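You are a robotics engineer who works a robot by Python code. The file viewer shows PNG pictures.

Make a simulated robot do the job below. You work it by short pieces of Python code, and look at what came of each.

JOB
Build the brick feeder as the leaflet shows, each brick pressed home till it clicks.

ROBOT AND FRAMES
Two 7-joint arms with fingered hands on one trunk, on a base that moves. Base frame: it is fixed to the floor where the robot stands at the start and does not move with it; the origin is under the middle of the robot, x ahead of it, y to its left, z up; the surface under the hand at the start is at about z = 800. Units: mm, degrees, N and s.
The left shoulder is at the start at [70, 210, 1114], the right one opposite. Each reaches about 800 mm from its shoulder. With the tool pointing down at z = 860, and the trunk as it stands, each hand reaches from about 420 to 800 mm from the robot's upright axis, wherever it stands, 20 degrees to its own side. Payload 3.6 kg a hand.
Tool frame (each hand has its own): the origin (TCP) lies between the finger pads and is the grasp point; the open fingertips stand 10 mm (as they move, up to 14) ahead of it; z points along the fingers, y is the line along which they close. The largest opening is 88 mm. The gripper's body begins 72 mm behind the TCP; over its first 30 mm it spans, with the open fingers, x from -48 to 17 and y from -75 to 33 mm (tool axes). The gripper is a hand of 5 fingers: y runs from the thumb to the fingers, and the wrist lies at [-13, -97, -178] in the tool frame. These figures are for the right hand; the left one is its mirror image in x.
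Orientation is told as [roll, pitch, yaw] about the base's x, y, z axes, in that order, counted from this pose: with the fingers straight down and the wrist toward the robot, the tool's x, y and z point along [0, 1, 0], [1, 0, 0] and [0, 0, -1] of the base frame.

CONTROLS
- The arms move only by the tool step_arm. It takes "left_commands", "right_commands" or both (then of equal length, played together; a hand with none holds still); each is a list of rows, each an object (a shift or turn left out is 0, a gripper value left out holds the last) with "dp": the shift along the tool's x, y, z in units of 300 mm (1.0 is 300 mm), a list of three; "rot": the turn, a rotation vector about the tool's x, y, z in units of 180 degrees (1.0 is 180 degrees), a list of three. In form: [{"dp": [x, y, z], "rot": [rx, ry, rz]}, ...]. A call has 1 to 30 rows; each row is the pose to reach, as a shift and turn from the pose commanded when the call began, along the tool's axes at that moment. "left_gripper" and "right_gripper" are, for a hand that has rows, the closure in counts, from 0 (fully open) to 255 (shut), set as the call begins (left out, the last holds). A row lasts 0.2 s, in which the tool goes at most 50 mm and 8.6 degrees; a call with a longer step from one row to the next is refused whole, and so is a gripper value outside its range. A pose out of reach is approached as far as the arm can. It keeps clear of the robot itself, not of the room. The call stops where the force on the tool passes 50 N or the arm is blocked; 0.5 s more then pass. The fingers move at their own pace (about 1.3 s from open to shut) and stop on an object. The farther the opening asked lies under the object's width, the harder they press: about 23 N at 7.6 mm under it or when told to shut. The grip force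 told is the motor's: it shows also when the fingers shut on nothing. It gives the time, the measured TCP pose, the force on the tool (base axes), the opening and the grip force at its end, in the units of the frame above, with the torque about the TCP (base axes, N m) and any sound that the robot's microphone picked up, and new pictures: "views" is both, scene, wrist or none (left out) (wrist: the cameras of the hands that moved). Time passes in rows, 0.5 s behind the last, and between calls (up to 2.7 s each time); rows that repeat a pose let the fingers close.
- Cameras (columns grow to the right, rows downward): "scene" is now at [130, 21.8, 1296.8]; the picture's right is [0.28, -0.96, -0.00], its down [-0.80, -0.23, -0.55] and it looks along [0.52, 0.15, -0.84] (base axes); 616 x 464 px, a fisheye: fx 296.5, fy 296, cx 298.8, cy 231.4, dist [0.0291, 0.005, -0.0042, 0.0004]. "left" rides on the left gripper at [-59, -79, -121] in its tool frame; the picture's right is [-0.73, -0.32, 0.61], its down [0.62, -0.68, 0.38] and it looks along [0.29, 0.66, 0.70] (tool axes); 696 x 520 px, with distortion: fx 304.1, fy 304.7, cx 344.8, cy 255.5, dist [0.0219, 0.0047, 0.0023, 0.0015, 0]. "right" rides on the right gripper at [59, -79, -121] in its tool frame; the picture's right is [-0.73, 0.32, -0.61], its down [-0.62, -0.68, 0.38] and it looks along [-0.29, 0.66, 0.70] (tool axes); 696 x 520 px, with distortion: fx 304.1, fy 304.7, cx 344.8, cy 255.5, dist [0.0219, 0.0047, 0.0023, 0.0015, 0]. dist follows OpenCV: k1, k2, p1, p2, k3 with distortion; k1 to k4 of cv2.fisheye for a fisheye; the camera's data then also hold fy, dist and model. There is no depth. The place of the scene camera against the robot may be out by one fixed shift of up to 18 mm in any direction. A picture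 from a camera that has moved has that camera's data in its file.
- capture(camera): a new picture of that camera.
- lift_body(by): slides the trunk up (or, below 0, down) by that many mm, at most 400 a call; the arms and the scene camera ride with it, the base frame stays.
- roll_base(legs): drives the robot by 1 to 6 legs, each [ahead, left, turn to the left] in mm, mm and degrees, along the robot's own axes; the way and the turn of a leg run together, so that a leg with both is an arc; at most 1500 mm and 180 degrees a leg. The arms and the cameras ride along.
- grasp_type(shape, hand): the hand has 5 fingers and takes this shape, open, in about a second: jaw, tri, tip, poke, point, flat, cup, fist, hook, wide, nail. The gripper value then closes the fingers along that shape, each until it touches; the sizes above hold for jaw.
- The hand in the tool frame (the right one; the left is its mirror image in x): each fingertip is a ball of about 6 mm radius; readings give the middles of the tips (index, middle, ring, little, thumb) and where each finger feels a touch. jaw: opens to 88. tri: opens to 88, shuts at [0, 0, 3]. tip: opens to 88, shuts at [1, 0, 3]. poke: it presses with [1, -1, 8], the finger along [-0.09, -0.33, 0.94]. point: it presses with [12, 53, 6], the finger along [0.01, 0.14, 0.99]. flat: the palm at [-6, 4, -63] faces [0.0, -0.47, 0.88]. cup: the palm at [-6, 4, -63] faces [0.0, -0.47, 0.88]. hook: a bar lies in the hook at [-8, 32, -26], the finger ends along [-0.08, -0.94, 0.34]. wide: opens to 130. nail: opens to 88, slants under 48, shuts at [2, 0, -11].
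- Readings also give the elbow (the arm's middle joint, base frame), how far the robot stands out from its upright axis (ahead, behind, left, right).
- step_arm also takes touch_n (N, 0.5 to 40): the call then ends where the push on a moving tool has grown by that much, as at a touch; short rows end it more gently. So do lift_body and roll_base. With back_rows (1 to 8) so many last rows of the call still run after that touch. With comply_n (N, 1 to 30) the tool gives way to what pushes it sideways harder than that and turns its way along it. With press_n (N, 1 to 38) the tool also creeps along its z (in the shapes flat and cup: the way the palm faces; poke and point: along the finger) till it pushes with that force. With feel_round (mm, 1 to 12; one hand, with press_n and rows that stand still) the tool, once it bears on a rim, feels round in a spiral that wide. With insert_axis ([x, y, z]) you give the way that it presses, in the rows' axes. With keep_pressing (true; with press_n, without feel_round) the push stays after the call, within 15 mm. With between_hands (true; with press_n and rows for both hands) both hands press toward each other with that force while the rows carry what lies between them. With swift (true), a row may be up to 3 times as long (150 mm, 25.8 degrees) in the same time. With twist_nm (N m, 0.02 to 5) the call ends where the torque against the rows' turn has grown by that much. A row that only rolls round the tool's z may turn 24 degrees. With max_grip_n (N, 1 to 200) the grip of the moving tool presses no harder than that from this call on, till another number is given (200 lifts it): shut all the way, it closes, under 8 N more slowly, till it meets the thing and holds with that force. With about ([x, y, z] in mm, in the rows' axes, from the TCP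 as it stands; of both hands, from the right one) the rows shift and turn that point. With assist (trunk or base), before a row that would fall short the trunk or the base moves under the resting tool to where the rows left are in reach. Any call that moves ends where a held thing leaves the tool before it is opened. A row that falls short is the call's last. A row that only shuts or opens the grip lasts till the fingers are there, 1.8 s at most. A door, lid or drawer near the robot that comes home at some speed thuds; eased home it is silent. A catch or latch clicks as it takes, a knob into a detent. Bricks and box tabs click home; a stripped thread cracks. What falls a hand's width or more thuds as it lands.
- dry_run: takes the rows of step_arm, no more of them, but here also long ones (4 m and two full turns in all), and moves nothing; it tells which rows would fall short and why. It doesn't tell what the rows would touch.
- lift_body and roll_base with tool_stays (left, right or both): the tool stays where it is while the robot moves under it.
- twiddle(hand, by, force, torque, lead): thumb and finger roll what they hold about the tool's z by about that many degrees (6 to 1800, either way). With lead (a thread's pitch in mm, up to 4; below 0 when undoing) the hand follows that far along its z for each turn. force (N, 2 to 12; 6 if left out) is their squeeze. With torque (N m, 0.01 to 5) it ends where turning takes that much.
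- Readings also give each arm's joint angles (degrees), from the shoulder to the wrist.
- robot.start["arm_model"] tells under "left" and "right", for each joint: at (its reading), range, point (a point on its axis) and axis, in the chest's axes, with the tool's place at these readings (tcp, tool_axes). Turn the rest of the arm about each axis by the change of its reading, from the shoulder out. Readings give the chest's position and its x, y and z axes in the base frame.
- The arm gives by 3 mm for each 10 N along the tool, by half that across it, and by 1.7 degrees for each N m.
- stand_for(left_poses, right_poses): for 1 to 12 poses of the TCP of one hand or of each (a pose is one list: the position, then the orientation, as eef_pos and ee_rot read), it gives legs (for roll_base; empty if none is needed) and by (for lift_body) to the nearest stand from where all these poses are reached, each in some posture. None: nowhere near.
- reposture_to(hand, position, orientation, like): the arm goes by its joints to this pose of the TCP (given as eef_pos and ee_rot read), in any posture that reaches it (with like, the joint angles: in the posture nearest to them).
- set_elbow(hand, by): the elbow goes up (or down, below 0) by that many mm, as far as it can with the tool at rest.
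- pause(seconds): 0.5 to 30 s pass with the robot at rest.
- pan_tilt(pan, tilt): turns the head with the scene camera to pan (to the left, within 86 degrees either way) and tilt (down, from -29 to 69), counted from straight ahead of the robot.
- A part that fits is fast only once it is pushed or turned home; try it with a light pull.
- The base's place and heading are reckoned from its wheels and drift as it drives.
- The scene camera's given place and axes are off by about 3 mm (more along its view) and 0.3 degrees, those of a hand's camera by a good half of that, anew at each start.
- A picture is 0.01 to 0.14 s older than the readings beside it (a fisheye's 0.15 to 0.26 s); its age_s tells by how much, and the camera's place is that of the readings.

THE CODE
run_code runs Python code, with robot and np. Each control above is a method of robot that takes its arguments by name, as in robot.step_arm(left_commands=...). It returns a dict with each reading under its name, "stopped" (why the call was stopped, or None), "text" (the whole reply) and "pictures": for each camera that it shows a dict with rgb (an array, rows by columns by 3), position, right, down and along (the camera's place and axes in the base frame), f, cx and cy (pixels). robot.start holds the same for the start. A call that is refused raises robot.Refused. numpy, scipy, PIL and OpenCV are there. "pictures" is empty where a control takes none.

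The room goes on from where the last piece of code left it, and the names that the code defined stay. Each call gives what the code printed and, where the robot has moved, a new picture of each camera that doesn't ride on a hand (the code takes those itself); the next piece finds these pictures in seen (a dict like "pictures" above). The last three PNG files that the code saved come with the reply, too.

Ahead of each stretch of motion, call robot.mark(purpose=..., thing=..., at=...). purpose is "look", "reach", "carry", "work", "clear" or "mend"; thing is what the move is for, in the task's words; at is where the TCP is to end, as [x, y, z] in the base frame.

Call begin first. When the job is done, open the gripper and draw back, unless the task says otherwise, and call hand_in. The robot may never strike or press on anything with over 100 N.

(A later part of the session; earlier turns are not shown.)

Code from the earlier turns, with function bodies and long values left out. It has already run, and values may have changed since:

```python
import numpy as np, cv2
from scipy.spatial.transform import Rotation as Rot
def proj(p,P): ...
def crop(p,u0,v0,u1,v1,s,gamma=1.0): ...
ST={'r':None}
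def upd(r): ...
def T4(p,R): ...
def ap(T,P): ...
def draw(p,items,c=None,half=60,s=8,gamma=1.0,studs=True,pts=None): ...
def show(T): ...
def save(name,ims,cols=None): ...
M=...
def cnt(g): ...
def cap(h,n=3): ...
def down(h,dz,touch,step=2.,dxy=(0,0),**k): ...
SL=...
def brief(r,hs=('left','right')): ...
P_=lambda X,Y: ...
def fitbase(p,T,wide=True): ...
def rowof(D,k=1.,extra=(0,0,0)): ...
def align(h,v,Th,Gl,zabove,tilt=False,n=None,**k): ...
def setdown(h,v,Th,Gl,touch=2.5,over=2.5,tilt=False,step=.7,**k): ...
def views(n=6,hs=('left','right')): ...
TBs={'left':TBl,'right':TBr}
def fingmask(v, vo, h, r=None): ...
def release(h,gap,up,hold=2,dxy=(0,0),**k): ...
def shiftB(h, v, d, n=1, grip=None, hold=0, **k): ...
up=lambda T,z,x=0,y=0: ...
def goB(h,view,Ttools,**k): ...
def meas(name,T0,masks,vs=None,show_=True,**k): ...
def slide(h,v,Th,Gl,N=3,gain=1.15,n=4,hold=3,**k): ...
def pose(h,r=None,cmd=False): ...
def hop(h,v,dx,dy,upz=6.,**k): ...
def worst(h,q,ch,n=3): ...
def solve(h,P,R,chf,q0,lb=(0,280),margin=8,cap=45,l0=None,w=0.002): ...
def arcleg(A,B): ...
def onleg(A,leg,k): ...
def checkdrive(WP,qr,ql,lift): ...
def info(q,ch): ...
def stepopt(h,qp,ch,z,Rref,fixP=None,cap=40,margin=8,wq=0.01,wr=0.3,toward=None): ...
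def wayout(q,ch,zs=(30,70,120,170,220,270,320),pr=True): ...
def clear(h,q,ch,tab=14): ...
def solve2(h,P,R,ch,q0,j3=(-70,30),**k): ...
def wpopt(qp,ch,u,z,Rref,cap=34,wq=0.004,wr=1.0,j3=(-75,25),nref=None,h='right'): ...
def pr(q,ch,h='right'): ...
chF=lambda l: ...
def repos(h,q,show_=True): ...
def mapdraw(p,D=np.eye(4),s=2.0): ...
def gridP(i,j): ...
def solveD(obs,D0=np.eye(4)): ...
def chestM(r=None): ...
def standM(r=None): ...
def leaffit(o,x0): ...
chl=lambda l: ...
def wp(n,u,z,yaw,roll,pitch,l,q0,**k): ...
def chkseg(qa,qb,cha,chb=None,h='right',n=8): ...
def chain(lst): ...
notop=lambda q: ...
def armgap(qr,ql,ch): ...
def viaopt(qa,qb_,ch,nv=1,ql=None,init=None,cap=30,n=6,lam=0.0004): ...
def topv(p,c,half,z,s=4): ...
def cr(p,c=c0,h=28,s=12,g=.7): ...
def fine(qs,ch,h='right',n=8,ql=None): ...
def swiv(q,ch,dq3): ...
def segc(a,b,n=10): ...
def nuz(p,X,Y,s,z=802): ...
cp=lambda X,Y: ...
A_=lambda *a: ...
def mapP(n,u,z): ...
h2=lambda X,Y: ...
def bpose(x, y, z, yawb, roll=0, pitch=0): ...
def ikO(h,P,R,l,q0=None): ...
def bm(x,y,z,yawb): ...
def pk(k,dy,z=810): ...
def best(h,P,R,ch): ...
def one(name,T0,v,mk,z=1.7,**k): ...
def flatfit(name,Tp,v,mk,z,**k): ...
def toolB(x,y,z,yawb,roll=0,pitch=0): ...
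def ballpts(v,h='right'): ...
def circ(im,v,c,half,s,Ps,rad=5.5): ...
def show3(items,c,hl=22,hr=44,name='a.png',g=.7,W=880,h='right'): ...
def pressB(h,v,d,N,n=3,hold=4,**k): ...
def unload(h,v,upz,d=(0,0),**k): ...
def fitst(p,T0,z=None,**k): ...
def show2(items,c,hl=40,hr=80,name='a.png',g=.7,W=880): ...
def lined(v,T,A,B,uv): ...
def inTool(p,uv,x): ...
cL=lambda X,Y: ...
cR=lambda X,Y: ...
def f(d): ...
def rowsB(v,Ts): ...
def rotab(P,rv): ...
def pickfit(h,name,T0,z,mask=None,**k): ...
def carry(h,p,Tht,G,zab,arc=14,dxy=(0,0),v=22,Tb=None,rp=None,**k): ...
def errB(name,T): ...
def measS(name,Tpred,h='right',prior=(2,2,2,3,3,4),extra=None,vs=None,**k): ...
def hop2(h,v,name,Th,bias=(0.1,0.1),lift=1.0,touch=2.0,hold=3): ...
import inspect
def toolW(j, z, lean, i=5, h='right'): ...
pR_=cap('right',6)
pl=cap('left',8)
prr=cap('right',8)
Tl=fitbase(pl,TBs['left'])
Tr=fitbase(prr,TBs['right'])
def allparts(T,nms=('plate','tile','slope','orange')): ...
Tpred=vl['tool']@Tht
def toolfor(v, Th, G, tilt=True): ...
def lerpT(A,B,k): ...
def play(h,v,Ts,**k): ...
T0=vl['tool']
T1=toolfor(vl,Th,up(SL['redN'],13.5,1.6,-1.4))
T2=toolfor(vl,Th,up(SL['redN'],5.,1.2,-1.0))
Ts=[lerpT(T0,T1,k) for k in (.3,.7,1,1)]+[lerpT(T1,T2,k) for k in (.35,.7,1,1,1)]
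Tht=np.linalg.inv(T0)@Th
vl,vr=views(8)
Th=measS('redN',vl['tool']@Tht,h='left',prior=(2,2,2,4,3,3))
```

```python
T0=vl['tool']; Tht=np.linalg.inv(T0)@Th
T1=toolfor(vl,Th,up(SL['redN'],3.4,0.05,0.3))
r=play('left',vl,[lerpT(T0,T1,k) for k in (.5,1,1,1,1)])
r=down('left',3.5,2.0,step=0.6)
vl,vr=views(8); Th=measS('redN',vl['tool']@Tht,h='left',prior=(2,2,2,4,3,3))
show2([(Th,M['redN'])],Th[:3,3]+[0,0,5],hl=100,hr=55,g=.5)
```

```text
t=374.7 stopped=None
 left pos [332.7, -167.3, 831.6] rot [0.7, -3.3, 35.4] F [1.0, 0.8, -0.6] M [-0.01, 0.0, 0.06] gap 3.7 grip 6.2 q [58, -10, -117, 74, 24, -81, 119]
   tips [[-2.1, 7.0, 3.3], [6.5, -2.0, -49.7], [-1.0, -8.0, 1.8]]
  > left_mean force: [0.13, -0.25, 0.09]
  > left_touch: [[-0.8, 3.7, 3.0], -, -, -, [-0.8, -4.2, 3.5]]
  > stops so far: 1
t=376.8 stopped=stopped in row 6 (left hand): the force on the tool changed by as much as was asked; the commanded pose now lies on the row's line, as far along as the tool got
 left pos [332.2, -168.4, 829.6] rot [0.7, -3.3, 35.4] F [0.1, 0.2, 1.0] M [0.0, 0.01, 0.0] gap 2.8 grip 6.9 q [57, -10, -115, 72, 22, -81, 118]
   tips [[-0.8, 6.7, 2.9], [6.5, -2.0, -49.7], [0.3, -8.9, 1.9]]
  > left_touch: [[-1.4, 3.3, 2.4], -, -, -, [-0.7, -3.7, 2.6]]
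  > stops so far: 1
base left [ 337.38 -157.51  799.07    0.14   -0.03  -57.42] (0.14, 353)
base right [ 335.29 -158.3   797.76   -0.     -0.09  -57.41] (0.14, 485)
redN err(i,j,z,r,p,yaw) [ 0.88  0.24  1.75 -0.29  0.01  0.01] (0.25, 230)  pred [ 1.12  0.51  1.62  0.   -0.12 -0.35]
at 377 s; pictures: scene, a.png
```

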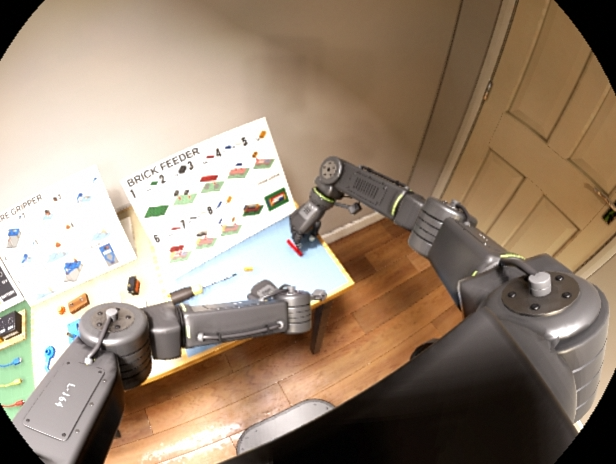

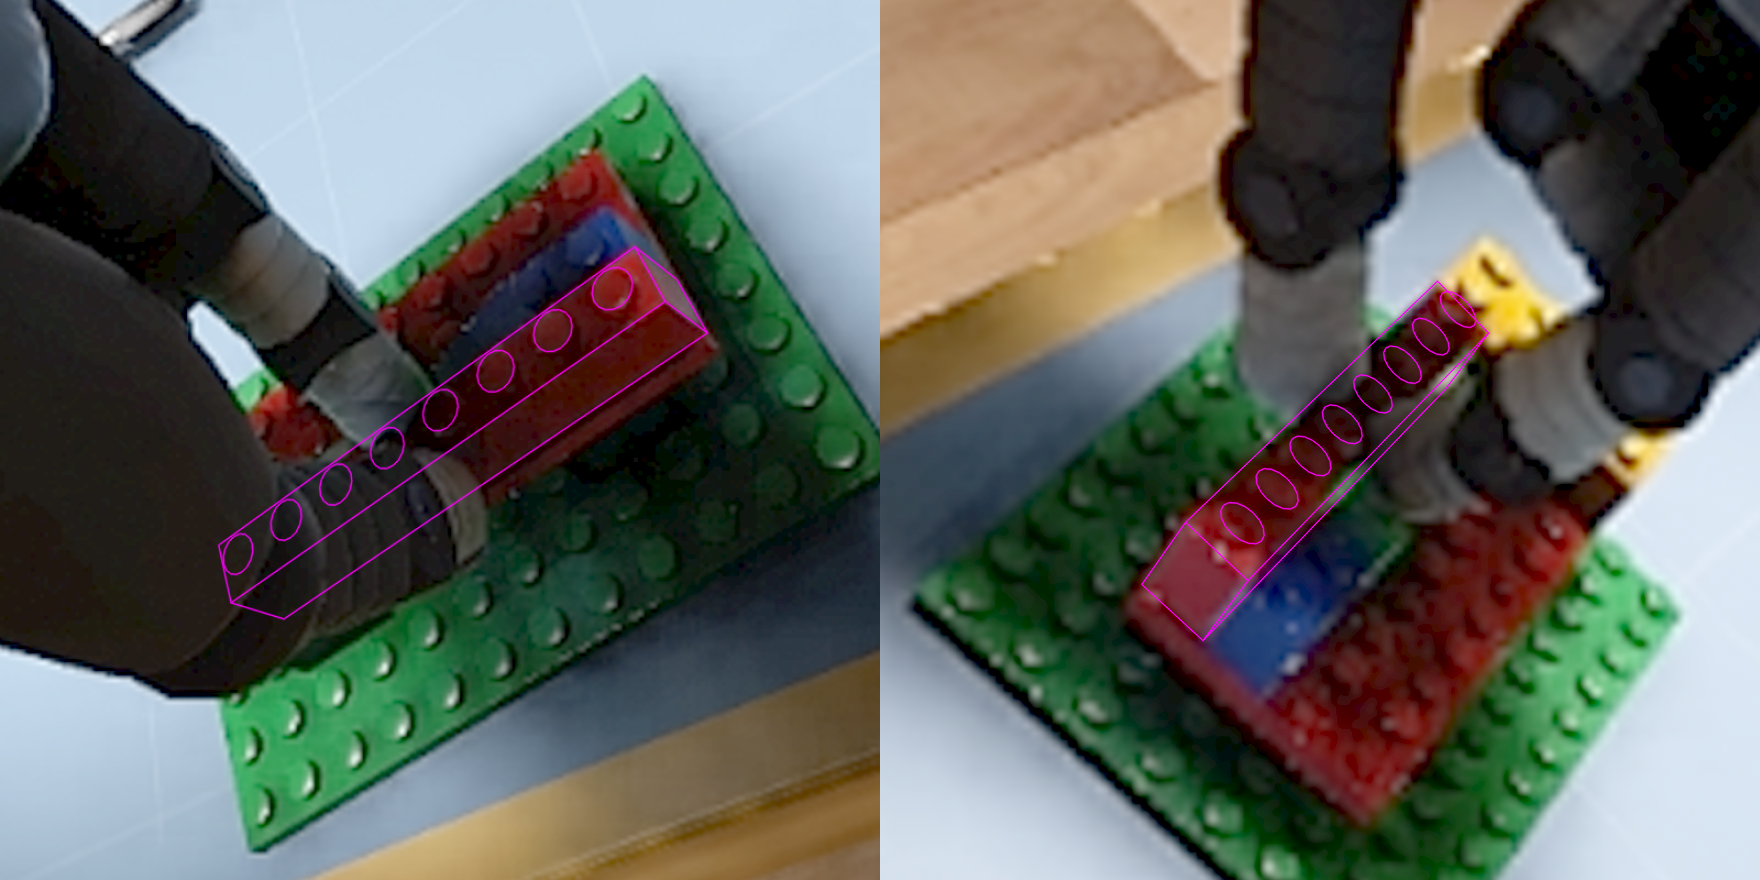

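```python
Tht=np.linalg.inv(vl['tool'])@Th
r=hop2('left',vl,'redN',Th,bias=(-0.25,0.25),lift=0.8)
vl,vr=views(8); Th=measS('redN',vl['tool']@Tht,h='left',prior=(2,2,2,4,3,3))
show2([(Th,M['redN'])],Th[:3,3]+[0,0,5],hl=100,hr=55,g=.5)
```

```text
t=379.7 stopped=stopped in row 5 (left hand): the force on the tool changed by as much as was asked; the commanded pose now lies on the row's line, as far along as the tool got
 left pos [332.9, -167.0, 829.3] rot [0.7, -3.2, 35.6] F [0.1, 1.0, 2.0] M [0.03, -0.01, 0.01] gap 1.4 grip 7.0 q [57, -10, -115, 73, 22, -81, 118]
   tips [[-1.7, 7.0, 4.2], [6.5, -2.0, -49.7], [-0.6, -8.7, 3.1]]
  > left_touch: [[-0.1, 2.7, 2.6], -, -, -, [-0.3, -3.5, 3.4]]
  > stops so far: 1
base left [ 337.35 -157.44  800.61    0.11   -0.04  -56.41] (0.16, 357)
base right [ 334.9  -156.73  797.68    0.01   -0.07  -56.36] (0.16, 476)
redN err(i,j,z,r,p,yaw) [ 0.59 -0.02  1.74  0.66  0.08  0.54] (0.29, 235)  pred [ 0.71 -0.28  2.   -0.36 -0.04 -1.05]
at 380 s; pictures: scene, a.png
```

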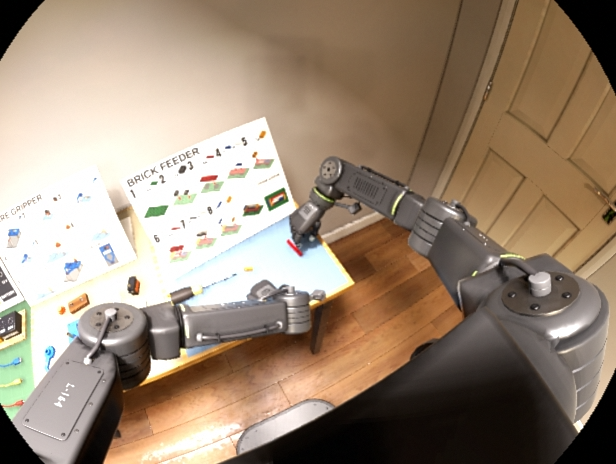

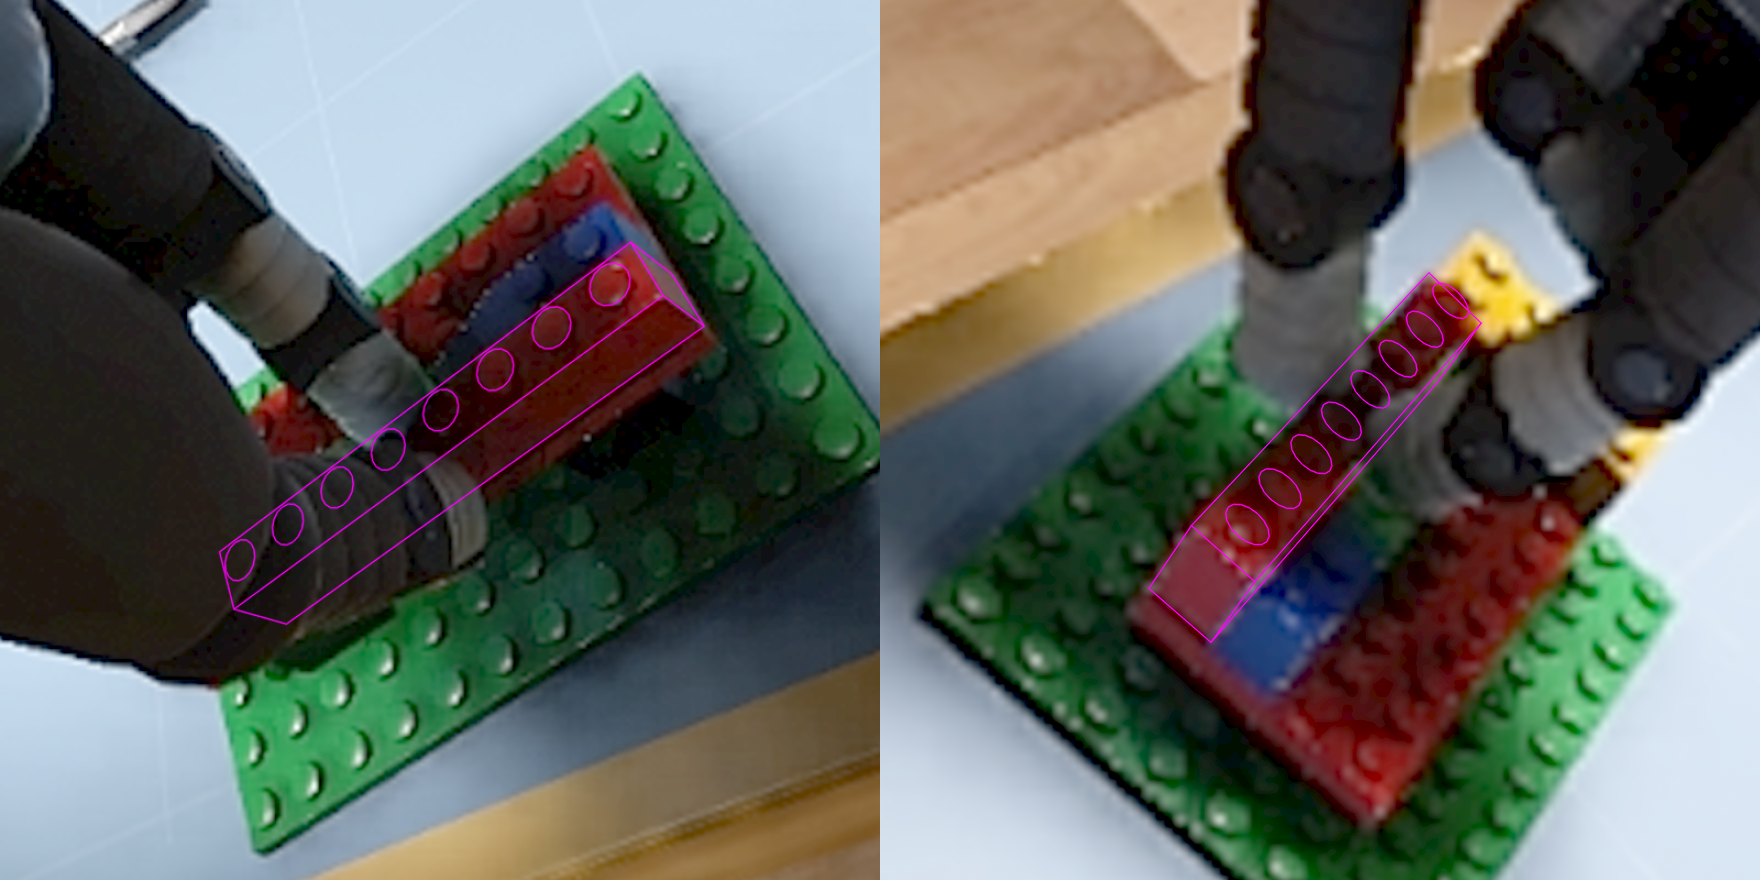

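```python
def polymask(v,T,m,grow=1.0):
    l,w,h=m['l']/2+grow,m['w']/2+grow,m['h']+1.7+grow
    P=ap(T,np.array([[a*l,b*w,c] for a in(-1,1) for b in(-1,1) for c in(-grow,h)])); uv=proj(v,P)
    mk=np.zeros(v['rgb'].shape[:2],np.uint8); cv2.fillConvexPoly(mk,cv2.convexHull(np.round(uv).astype(np.int32)),1); return mk.astype(bool)
print({k:M['redN'][k] for k in 'lwh'})
ex=[polymask(v,Th,M['redN'],.3) for v in (vl,vr)]
Ts_=measS('slope',SL['slope'],h='left',extra=ex,prior=(2,2,2,.5,.5,.5))
ex2=[e|polymask(v,SL['slope'],M['slope'],.3)|polymask(v,SL['orange'],M['orange'],.3)|polymask(v,SL['tile'],M['tile'],.3) for e,v in zip(ex,(vl,vr))]
Tpl=measS('plate',SL['plate'],h='left',extra=ex2,prior=(2,2,2,.5,.5,.5))
save('a.png',[draw(vl,[(Th,M['redN']),(SL['slope'],M['slope']),(SL['plate'],dict(M['plate'],st=[]))],c=proj(vl,np.array([36,-10,22.])).ravel(),half=36,s=12,gamma=.5),crop(vl,proj(vl,np.array([36,-10,22.])).ravel(),36,12) if 0 else draw(vl,[],c=proj(vl,np.array([36,-10,22.])).ravel(),half=36,s=12,gamma=.5)])
```

```text
{'l': 63.8, 'w': 7.8, 'h': 9.6}
slope err(i,j,z,r,p,yaw) [-0.25  0.5   0.16  0.06 -0.   -0.06] (0.22, 89)  pred [0. 0. 0. 0. 0. 0.]
plate err(i,j,z,r,p,yaw) [-0.13  0.16  0.02 -0.1  -0.09  0.03] (0.2, 272)  pred [0. 0. 0. 0. 0. 0.]
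at 380 s; pictures: a.png
```

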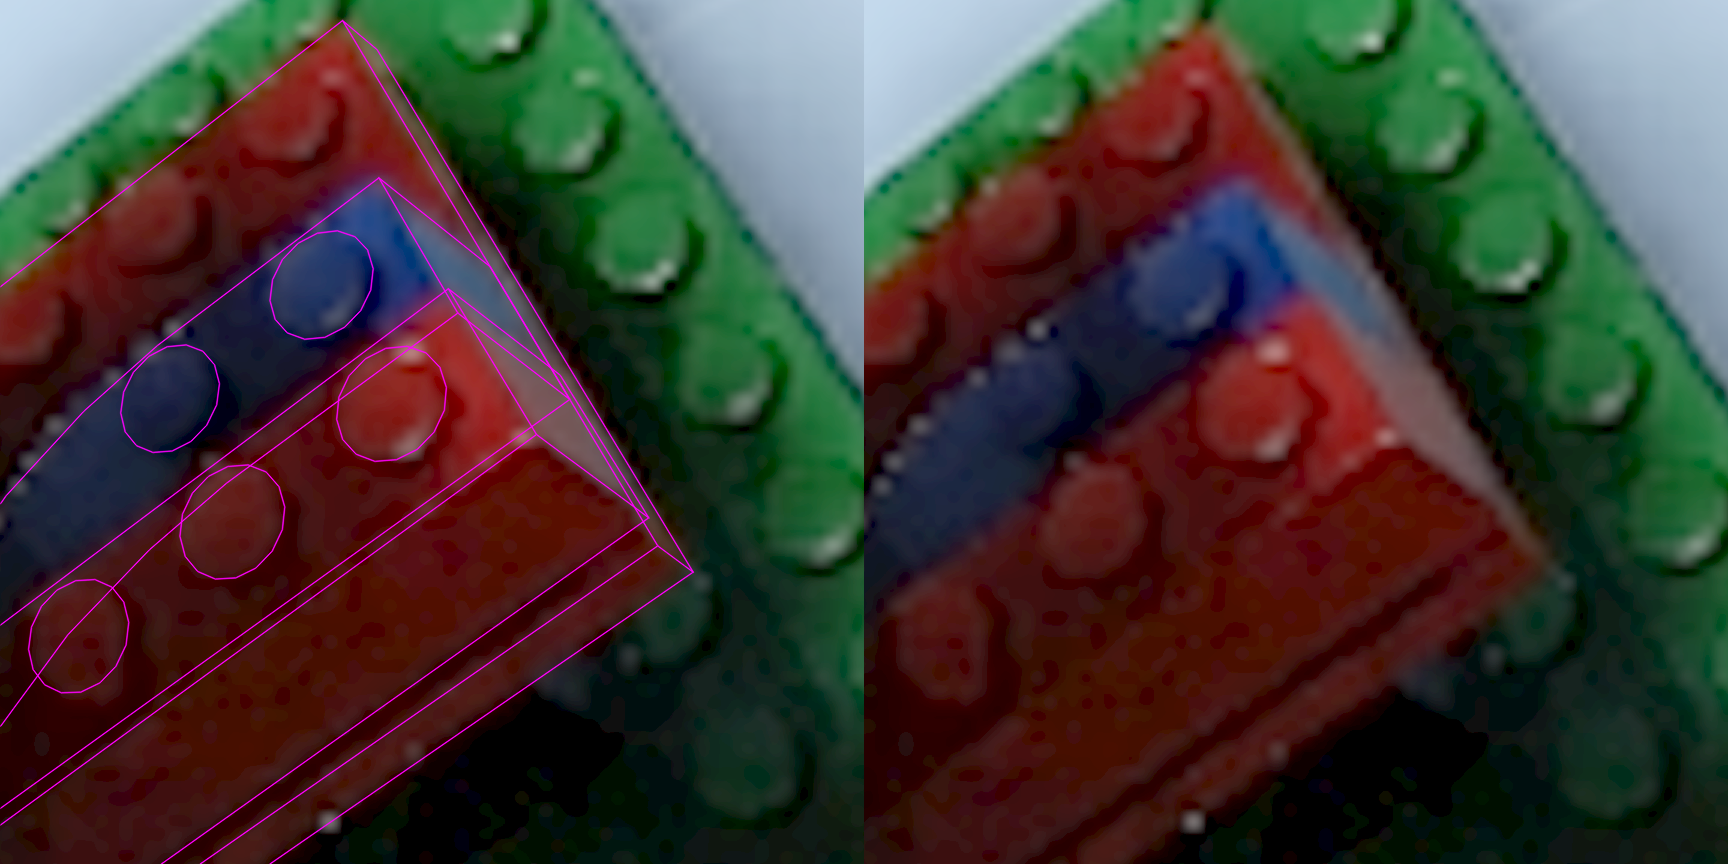

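```python
def slant(h,v,d,n,touch=2.0,**k):
    e=v['tool'][:3,:3].T@np.array(d,float); rows=[{'dp':[float(x) for x in e*(i+1)/n/300]} for i in range(n)]
    r=upd(robot.step_arm(**{h+'_commands':rows},touch_n=touch,**k)); brief(r,(h,)); return r
Tht=np.linalg.inv(vl['tool'])@Th
T0=vl['tool']; C=T4([-0.9,0.5,0],np.eye(3))@rotab(Th[:3,3],[0,0,-0.8]); T1=C@T0
r=upd(robot.step_arm(left_commands=rowsB(vl,[up(T0,1.8),up(T0,1.8),up(T1,1.8),up(T1,1.8)])))
r=slant('left',vl,(-2.0,1.4,-4.0),7)
vl,vr=views(8); Th=measS('redN',vl['tool']@Tht,h='left',prior=(2,2,2,4,3,3))
show2([(Th,M['redN'])],Th[:3,3]+[0,0,5],hl=100,hr=55,g=.5)
```

```text
t=382.8 stopped=stopped in row 7 (left hand): the force on the tool changed by as much as was asked; the commanded pose now lies on the row's line, as far along as the tool got
 left pos [333.6, -162.8, 830.1] rot [0.6, -3.0, 34.9] F [-0.8, -0.1, 2.4] M [0.02, -0.01, 0.01] gap 1.3 grip 7.0 q [56, -9, -114, 73, 21, -81, 116]
   tips [[-1.7, 7.0, 4.2], [6.5, -2.0, -49.7], [-0.6, -8.7, 3.1]]
  > left_touch: [[-1.1, 3.2, 3.1], -, -, -, [-0.9, -4.3, 3.1]]
  > stops so far: 1
base left [ 339.24 -153.95  800.74    0.13   -0.02  -57.2 ] (0.16, 356)
base right [ 335.58 -154.62  797.63    0.     -0.04  -57.22] (0.15, 475)
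redN err(i,j,z,r,p,yaw) [-0.15  0.17  1.35  2.24 -0.24  0.16] (0.27, 236)  pred [-0.16  0.19  1.51  0.68  0.19  0.87]
at 383 s; pictures: scene, a.png
```

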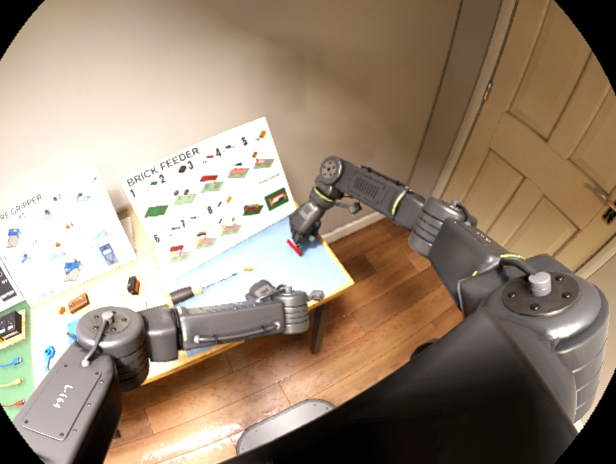

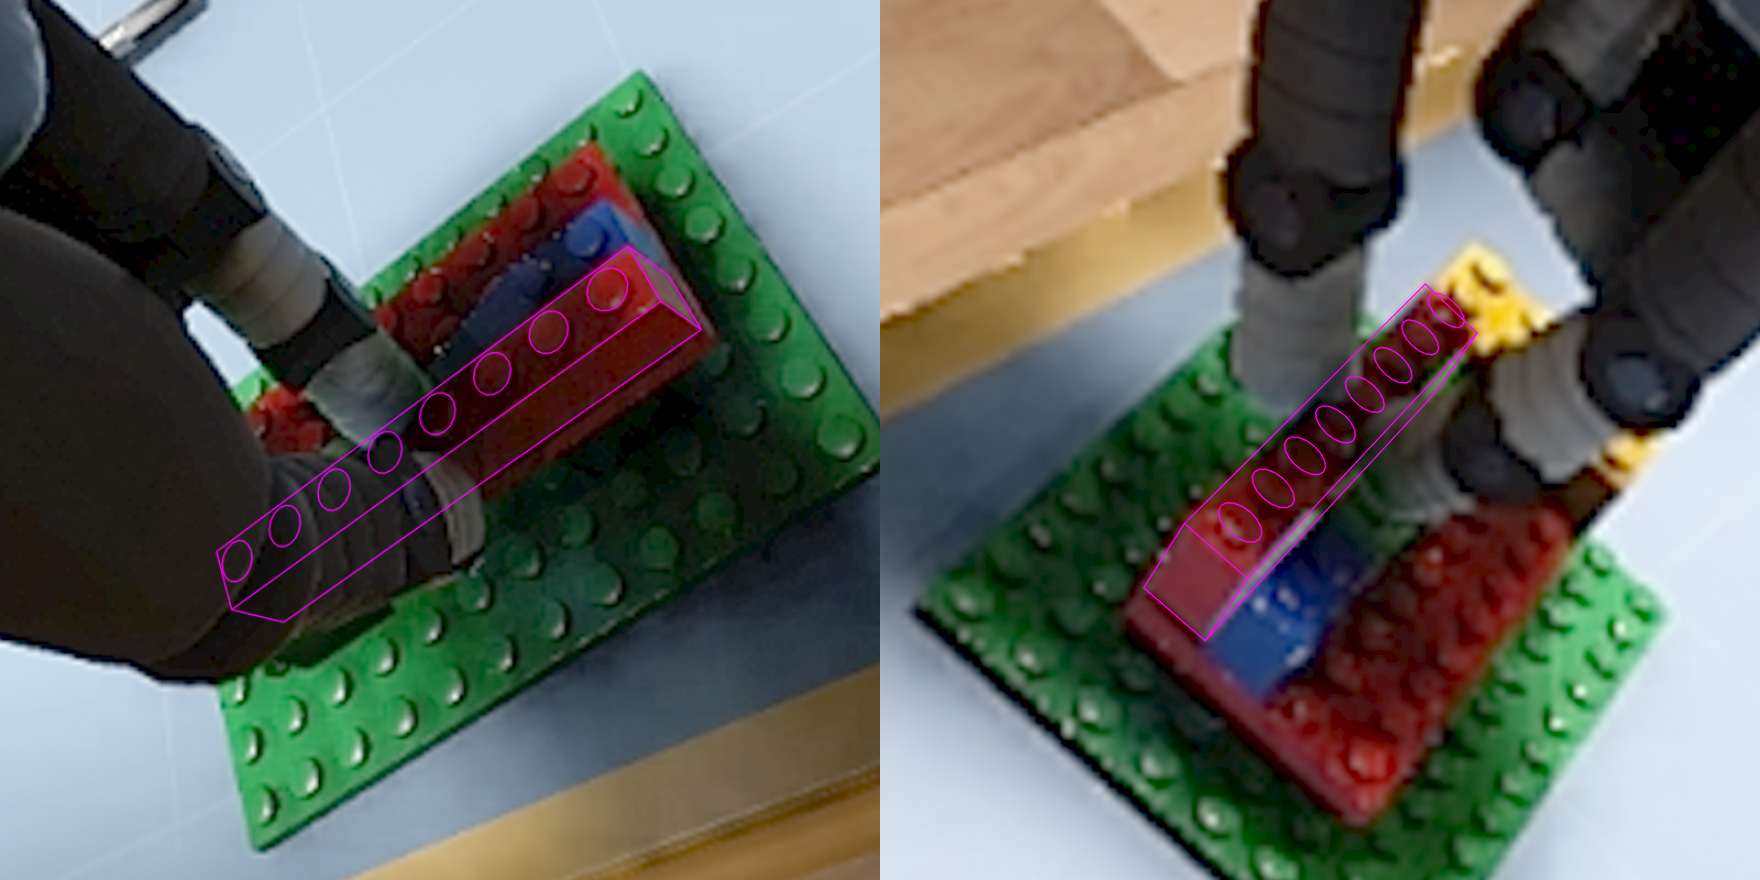

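```python
robot.mark(purpose='work',thing='red 1x8 brick',at=[float(x) for x in ap(TBs['left'],np.array([[10,-12,38.]]))[0]])
r=release('left',14,15,hold=3)
vl,vr=views(8); Th=measS('redN',up(SL['redN'],1.3),h='left',prior=(2,2,2,4,3,3)); print(show(vl['tool']))
show2([(Th,M['redN'])],Th[:3,3]+[0,0,5],hl=100,hr=55,g=.5)
```

```text
t=385.5 stopped=None
 left pos [333.0, -163.7, 843.1] rot [0.6, -3.2, 34.9] F [0.9, 0.3, 0.5] M [0.01, 0.04, -0.01] gap 13.2 grip 0.2 q [61, -9, -118, 77, 27, -82, 120]
   tips [[-0.3, 13.6, 3.5], [6.8, -3.9, -40.8], [-0.3, -13.3, 1.6]]
  > stops so far: 1
base left [ 338.79 -154.01  799.5     0.13   -0.    -57.23] (0.14, 385)
base right [ 335.68 -154.71  797.74    0.01   -0.05  -57.24] (0.14, 528)
redN err(i,j,z,r,p,yaw) [ 0.03 -0.6   1.55 -2.42 -0.27  0.24] (0.26, 275)  pred [0.  0.  1.3 0.  0.  0. ]
[   3.41  -10.76   44.5   177.04   -0.75 -177.82]
at 386 s; pictures: scene, a.png
```

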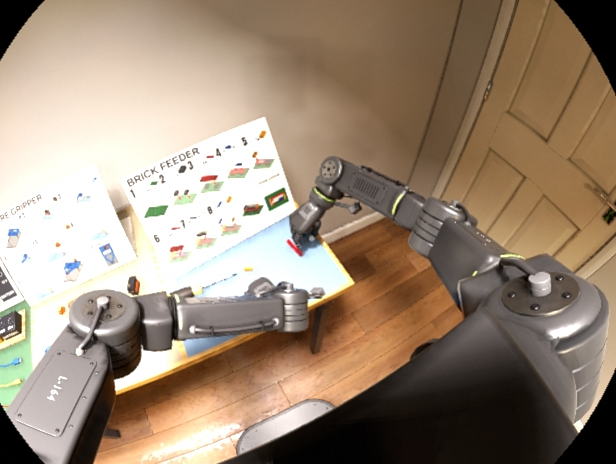

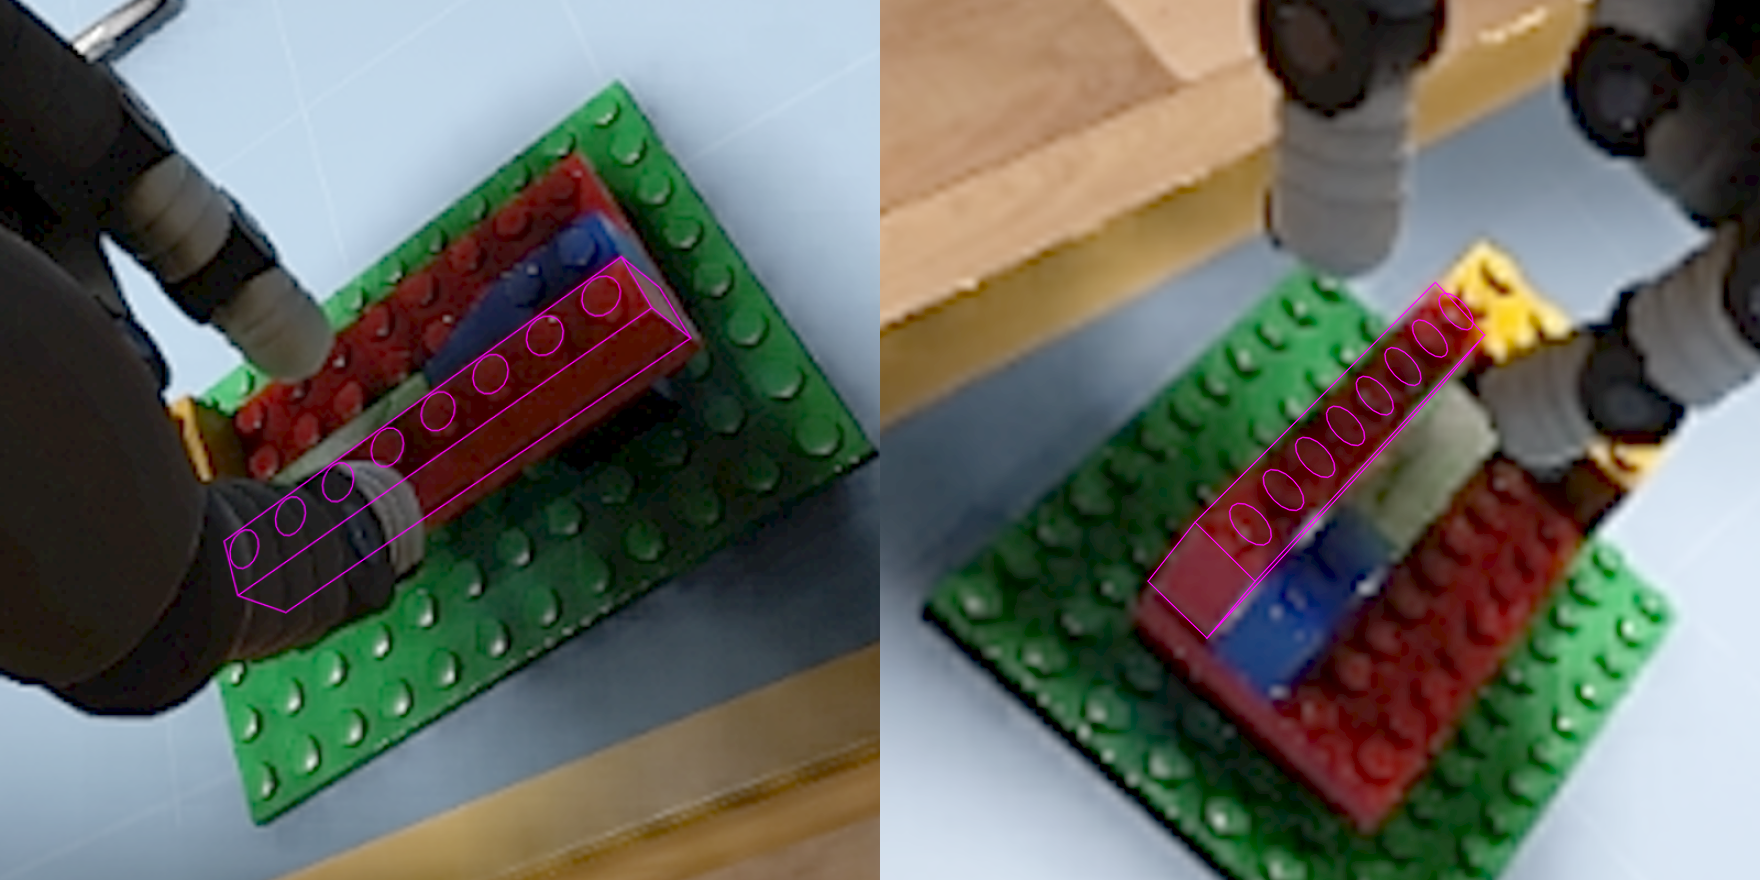

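```python
Th2=measS('redN',up(SL['redN'],1.3),h='left',prior=(2,2,2,.3,3,3))
G=up(SL['redN'],1.3)
cl=proj(vl,np.array([36,-10,22.])).ravel(); cr=proj(vr,np.array([38,-10,22.])).ravel()
save('a.png',[draw(vl,[(G,M['redN']),(SL['plate'],dict(M['plate'],st=[]))],c=cl,half=36,s=12,gamma=.5),draw(vl,[],c=cl,half=36,s=12,gamma=.5)])
save('b.png',[draw(vr,[(G,M['redN']),(SL['plate'],dict(M['plate'],st=[]))],c=cr,half=22,s=20,gamma=.5),draw(vr,[],c=cr,half=22,s=20,gamma=.5)])
```

```text
redN err(i,j,z,r,p,yaw) [-0.02 -0.21  1.5  -0.01 -0.21  0.14] (0.26, 279)  pred [0.  0.  1.3 0.  0.  0. ]
at 386 s; pictures: a.png, b.png
```

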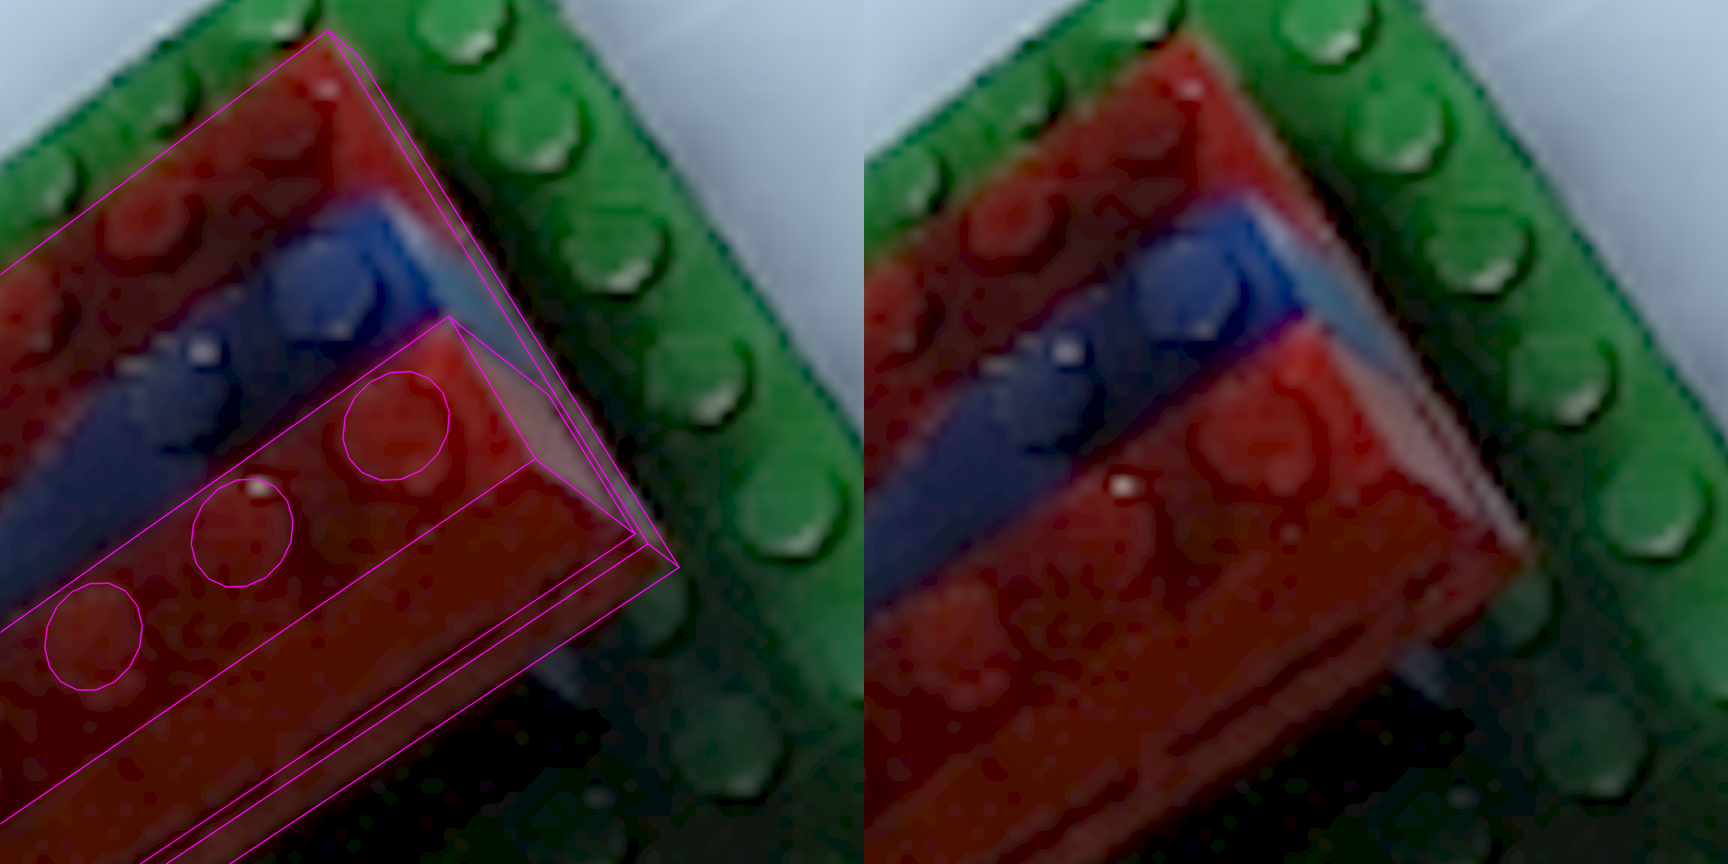

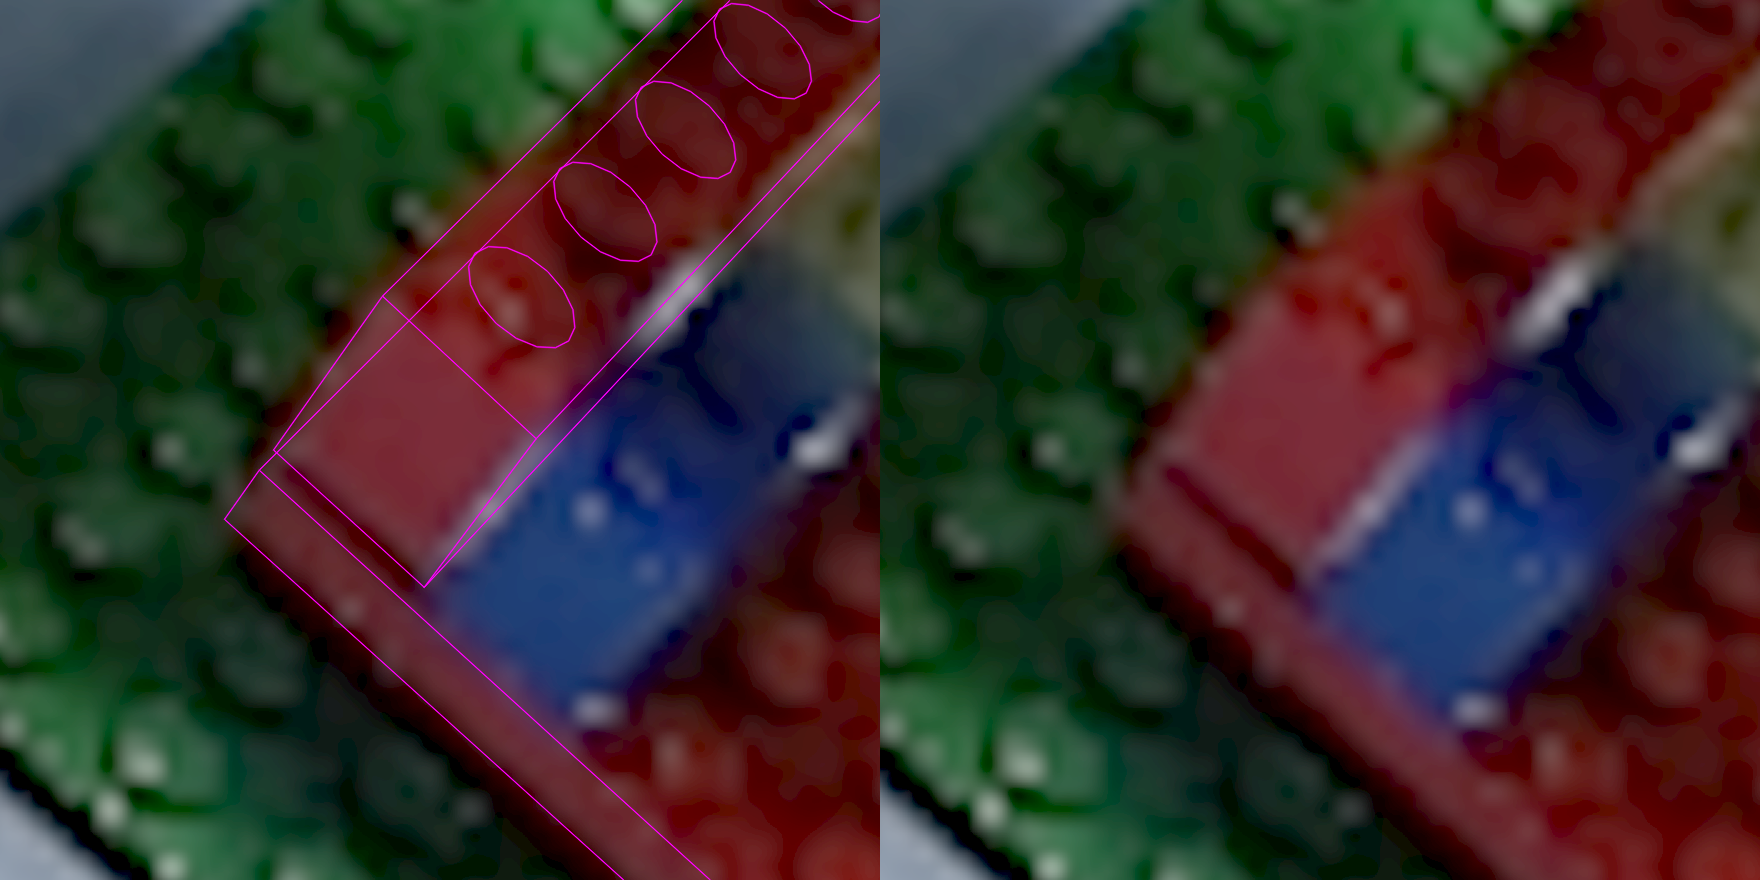

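```python
Rl=np.array([[0,1,0],[1,0,0],[0,0,-1.]])   # tool y along +i
T0=vl['tool']; T1=T4([10,-11.2,43],Rl)
r=goB('left',vl,[lerpT(T0,up(T1,4),.5),T1],grip=cnt(4.5),w=8.)
vl,vr=views(8); print(show(vl['tool']))
Th=measS('redN',up(SL['redN'],1.3),h='left',prior=(2,2,2,1,3,3))
def tipsB(h,v): return ap(v['tool'],np.array([ST['r'][h+'_fingertips'][i] for i in (0,4)]))
print(tipsB('left',vl))
show2([(Th,M['redN'])],Th[:3,3]+[0,0,10],hl=100,hr=55,g=.5)
```

```text
t=388.8 stopped=None
 left pos [337.2, -170.4, 843.0] rot [0.5, -0.3, -57.3] F [0.7, -0.2, -1.2] M [0.0, 0.0, 0.01] gap 6.2 grip 0.0 q [82, -8, -143, 75, 52, -1, 45]
   tips [[-1.3, 8.8, 4.0], [7.7, -2.7, -40.2], [0.5, -8.9, 1.6]]
  > stops so far: 1
base left [ 341.99 -152.66  799.6    -0.06   -0.16  -57.32] (0.12, 421)
base right [ 336.04 -155.13  798.23    0.03    0.02  -57.24] (0.14, 482)
[  12.24  -12.76   42.83 -179.99   -0.65   89.93]
redN err(i,j,z,r,p,yaw) [-0.16 -0.3   1.28 -0.96 -0.31  0.12] (0.29, 307)  pred [0.  0.  1.3 0.  0.  0. ]
[[ 21.04 -14.02  38.81]
 [  3.34 -12.23  41.24]]
at 389 s; pictures: scene, a.png
```

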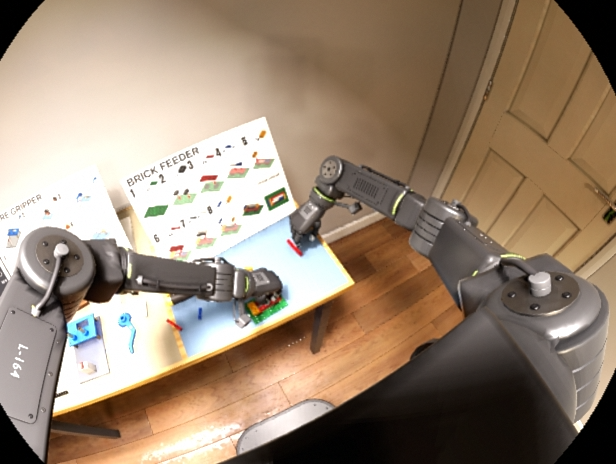

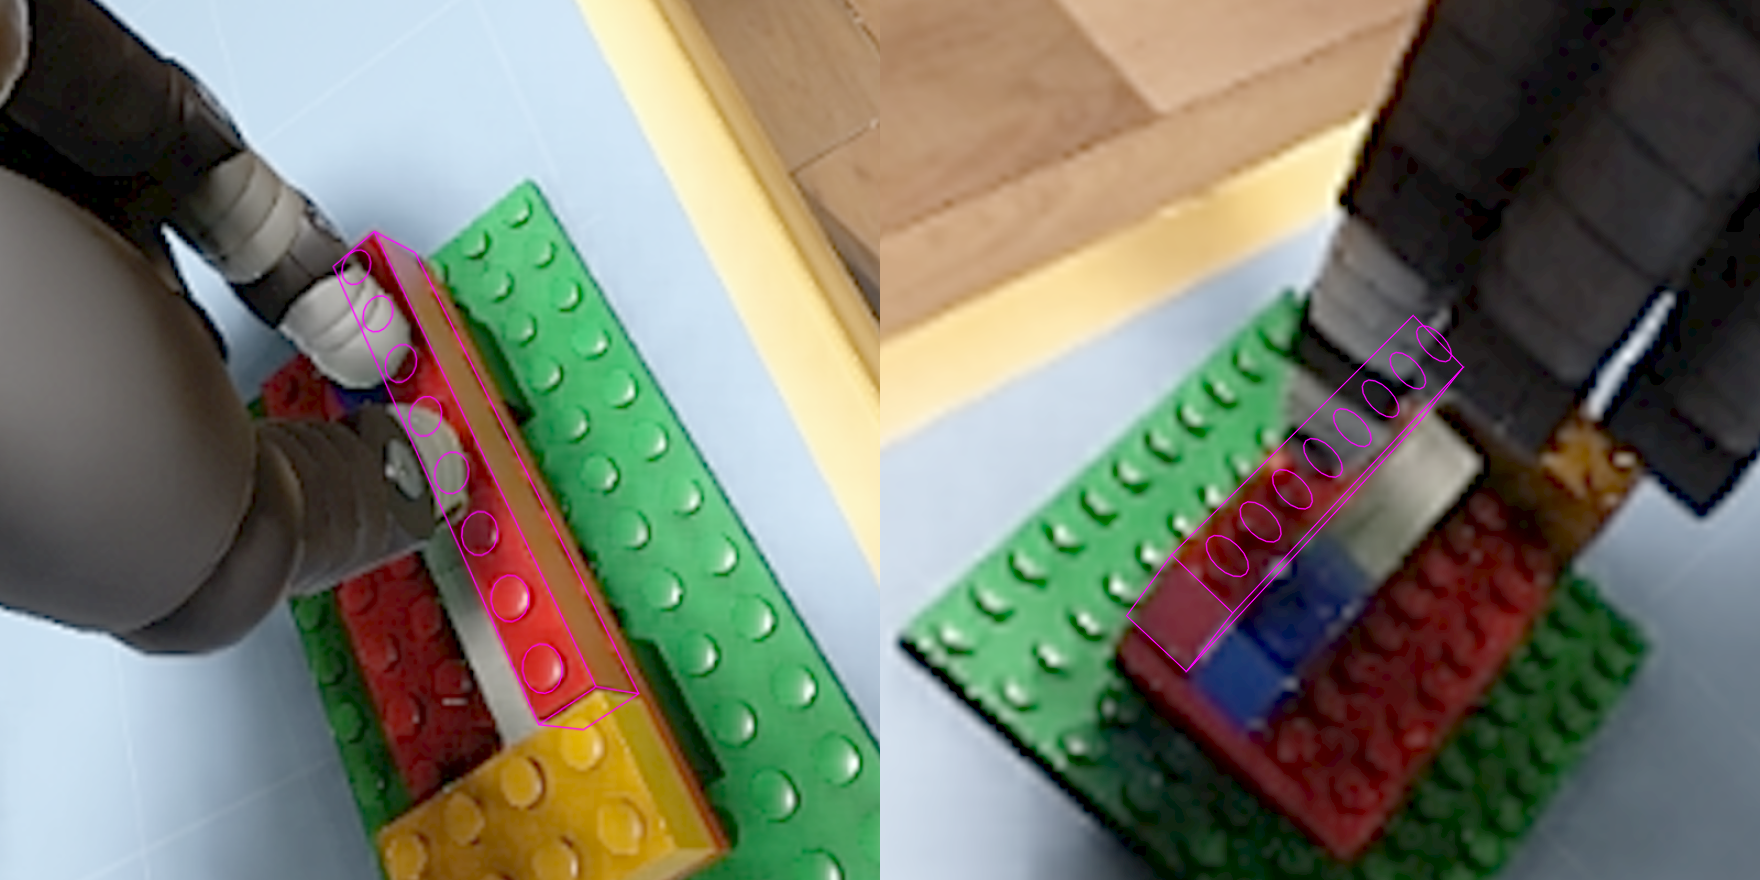

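```python
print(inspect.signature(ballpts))
def circ(v,P,r=6.):
    d=P-v['position']; d/=np.linalg.norm(d); a=np.cross(d,[0,0,1.]); a/=np.linalg.norm(a); b=np.cross(d,a)
    return np.array([P+r*(np.cos(t)*a+np.sin(t)*b) for t in np.linspace(0,2*np.pi,24)])
def showtips(Ps,c,hl=50,hr=28,items=(),g=.5,r=6.):
    o=[]
    for v,hh in ((vl,hl),(vr,hr)):
        im=draw(v,list(items),c=proj(v,np.array(c,float)).ravel(),half=hh,s=max(1,round(880/(2*hh))),gamma=g,pts=np.vstack([circ(v,np.array(P,float),r) for P in Ps]))
        o.append(cv2.resize(np.array(im),(880,880)))
    save('a.png',o)
showtips(tipsB('left',vl),(12,-12,36))
```

```text
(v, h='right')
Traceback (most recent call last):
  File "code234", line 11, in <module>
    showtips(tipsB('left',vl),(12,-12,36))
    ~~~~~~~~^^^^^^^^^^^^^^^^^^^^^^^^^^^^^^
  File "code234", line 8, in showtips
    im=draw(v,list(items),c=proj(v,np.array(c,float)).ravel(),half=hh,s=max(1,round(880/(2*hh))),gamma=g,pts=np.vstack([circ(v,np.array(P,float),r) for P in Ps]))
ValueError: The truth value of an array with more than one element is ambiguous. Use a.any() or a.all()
at 389 s; pictures: none, as the robot has not moved
```

```python
def showtips(Ps,c,hl=50,hr=28,items=(),g=.5,r=6.):
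    o=[]
    for v,hh in ((vl,hl),(vr,hr)):
        cc=np.round(proj(v,np.array(c,float)).ravel()).astype(int); s=880/(2*hh)
        A=np.array([[s,0,440-s*cc[0]],[0,s,440-s*cc[1]]]); im=cv2.warpAffine((255*(v['rgb']/255.)**g).astype(np.uint8),A,(880,880),flags=cv2.INTER_CUBIC)
        for P in Ps:
            uv=proj(v,circ(v,np.array(P,float),r))*s+A[:,2]; cv2.polylines(im,[np.round(uv).astype(np.int32)],True,(255,0,255),1,cv2.LINE_AA)
        o.append(im)
    save('a.png',o)
showtips(tipsB('left',vl),(12,-12,36))
```

```text
at 389 s; pictures: a.png
```

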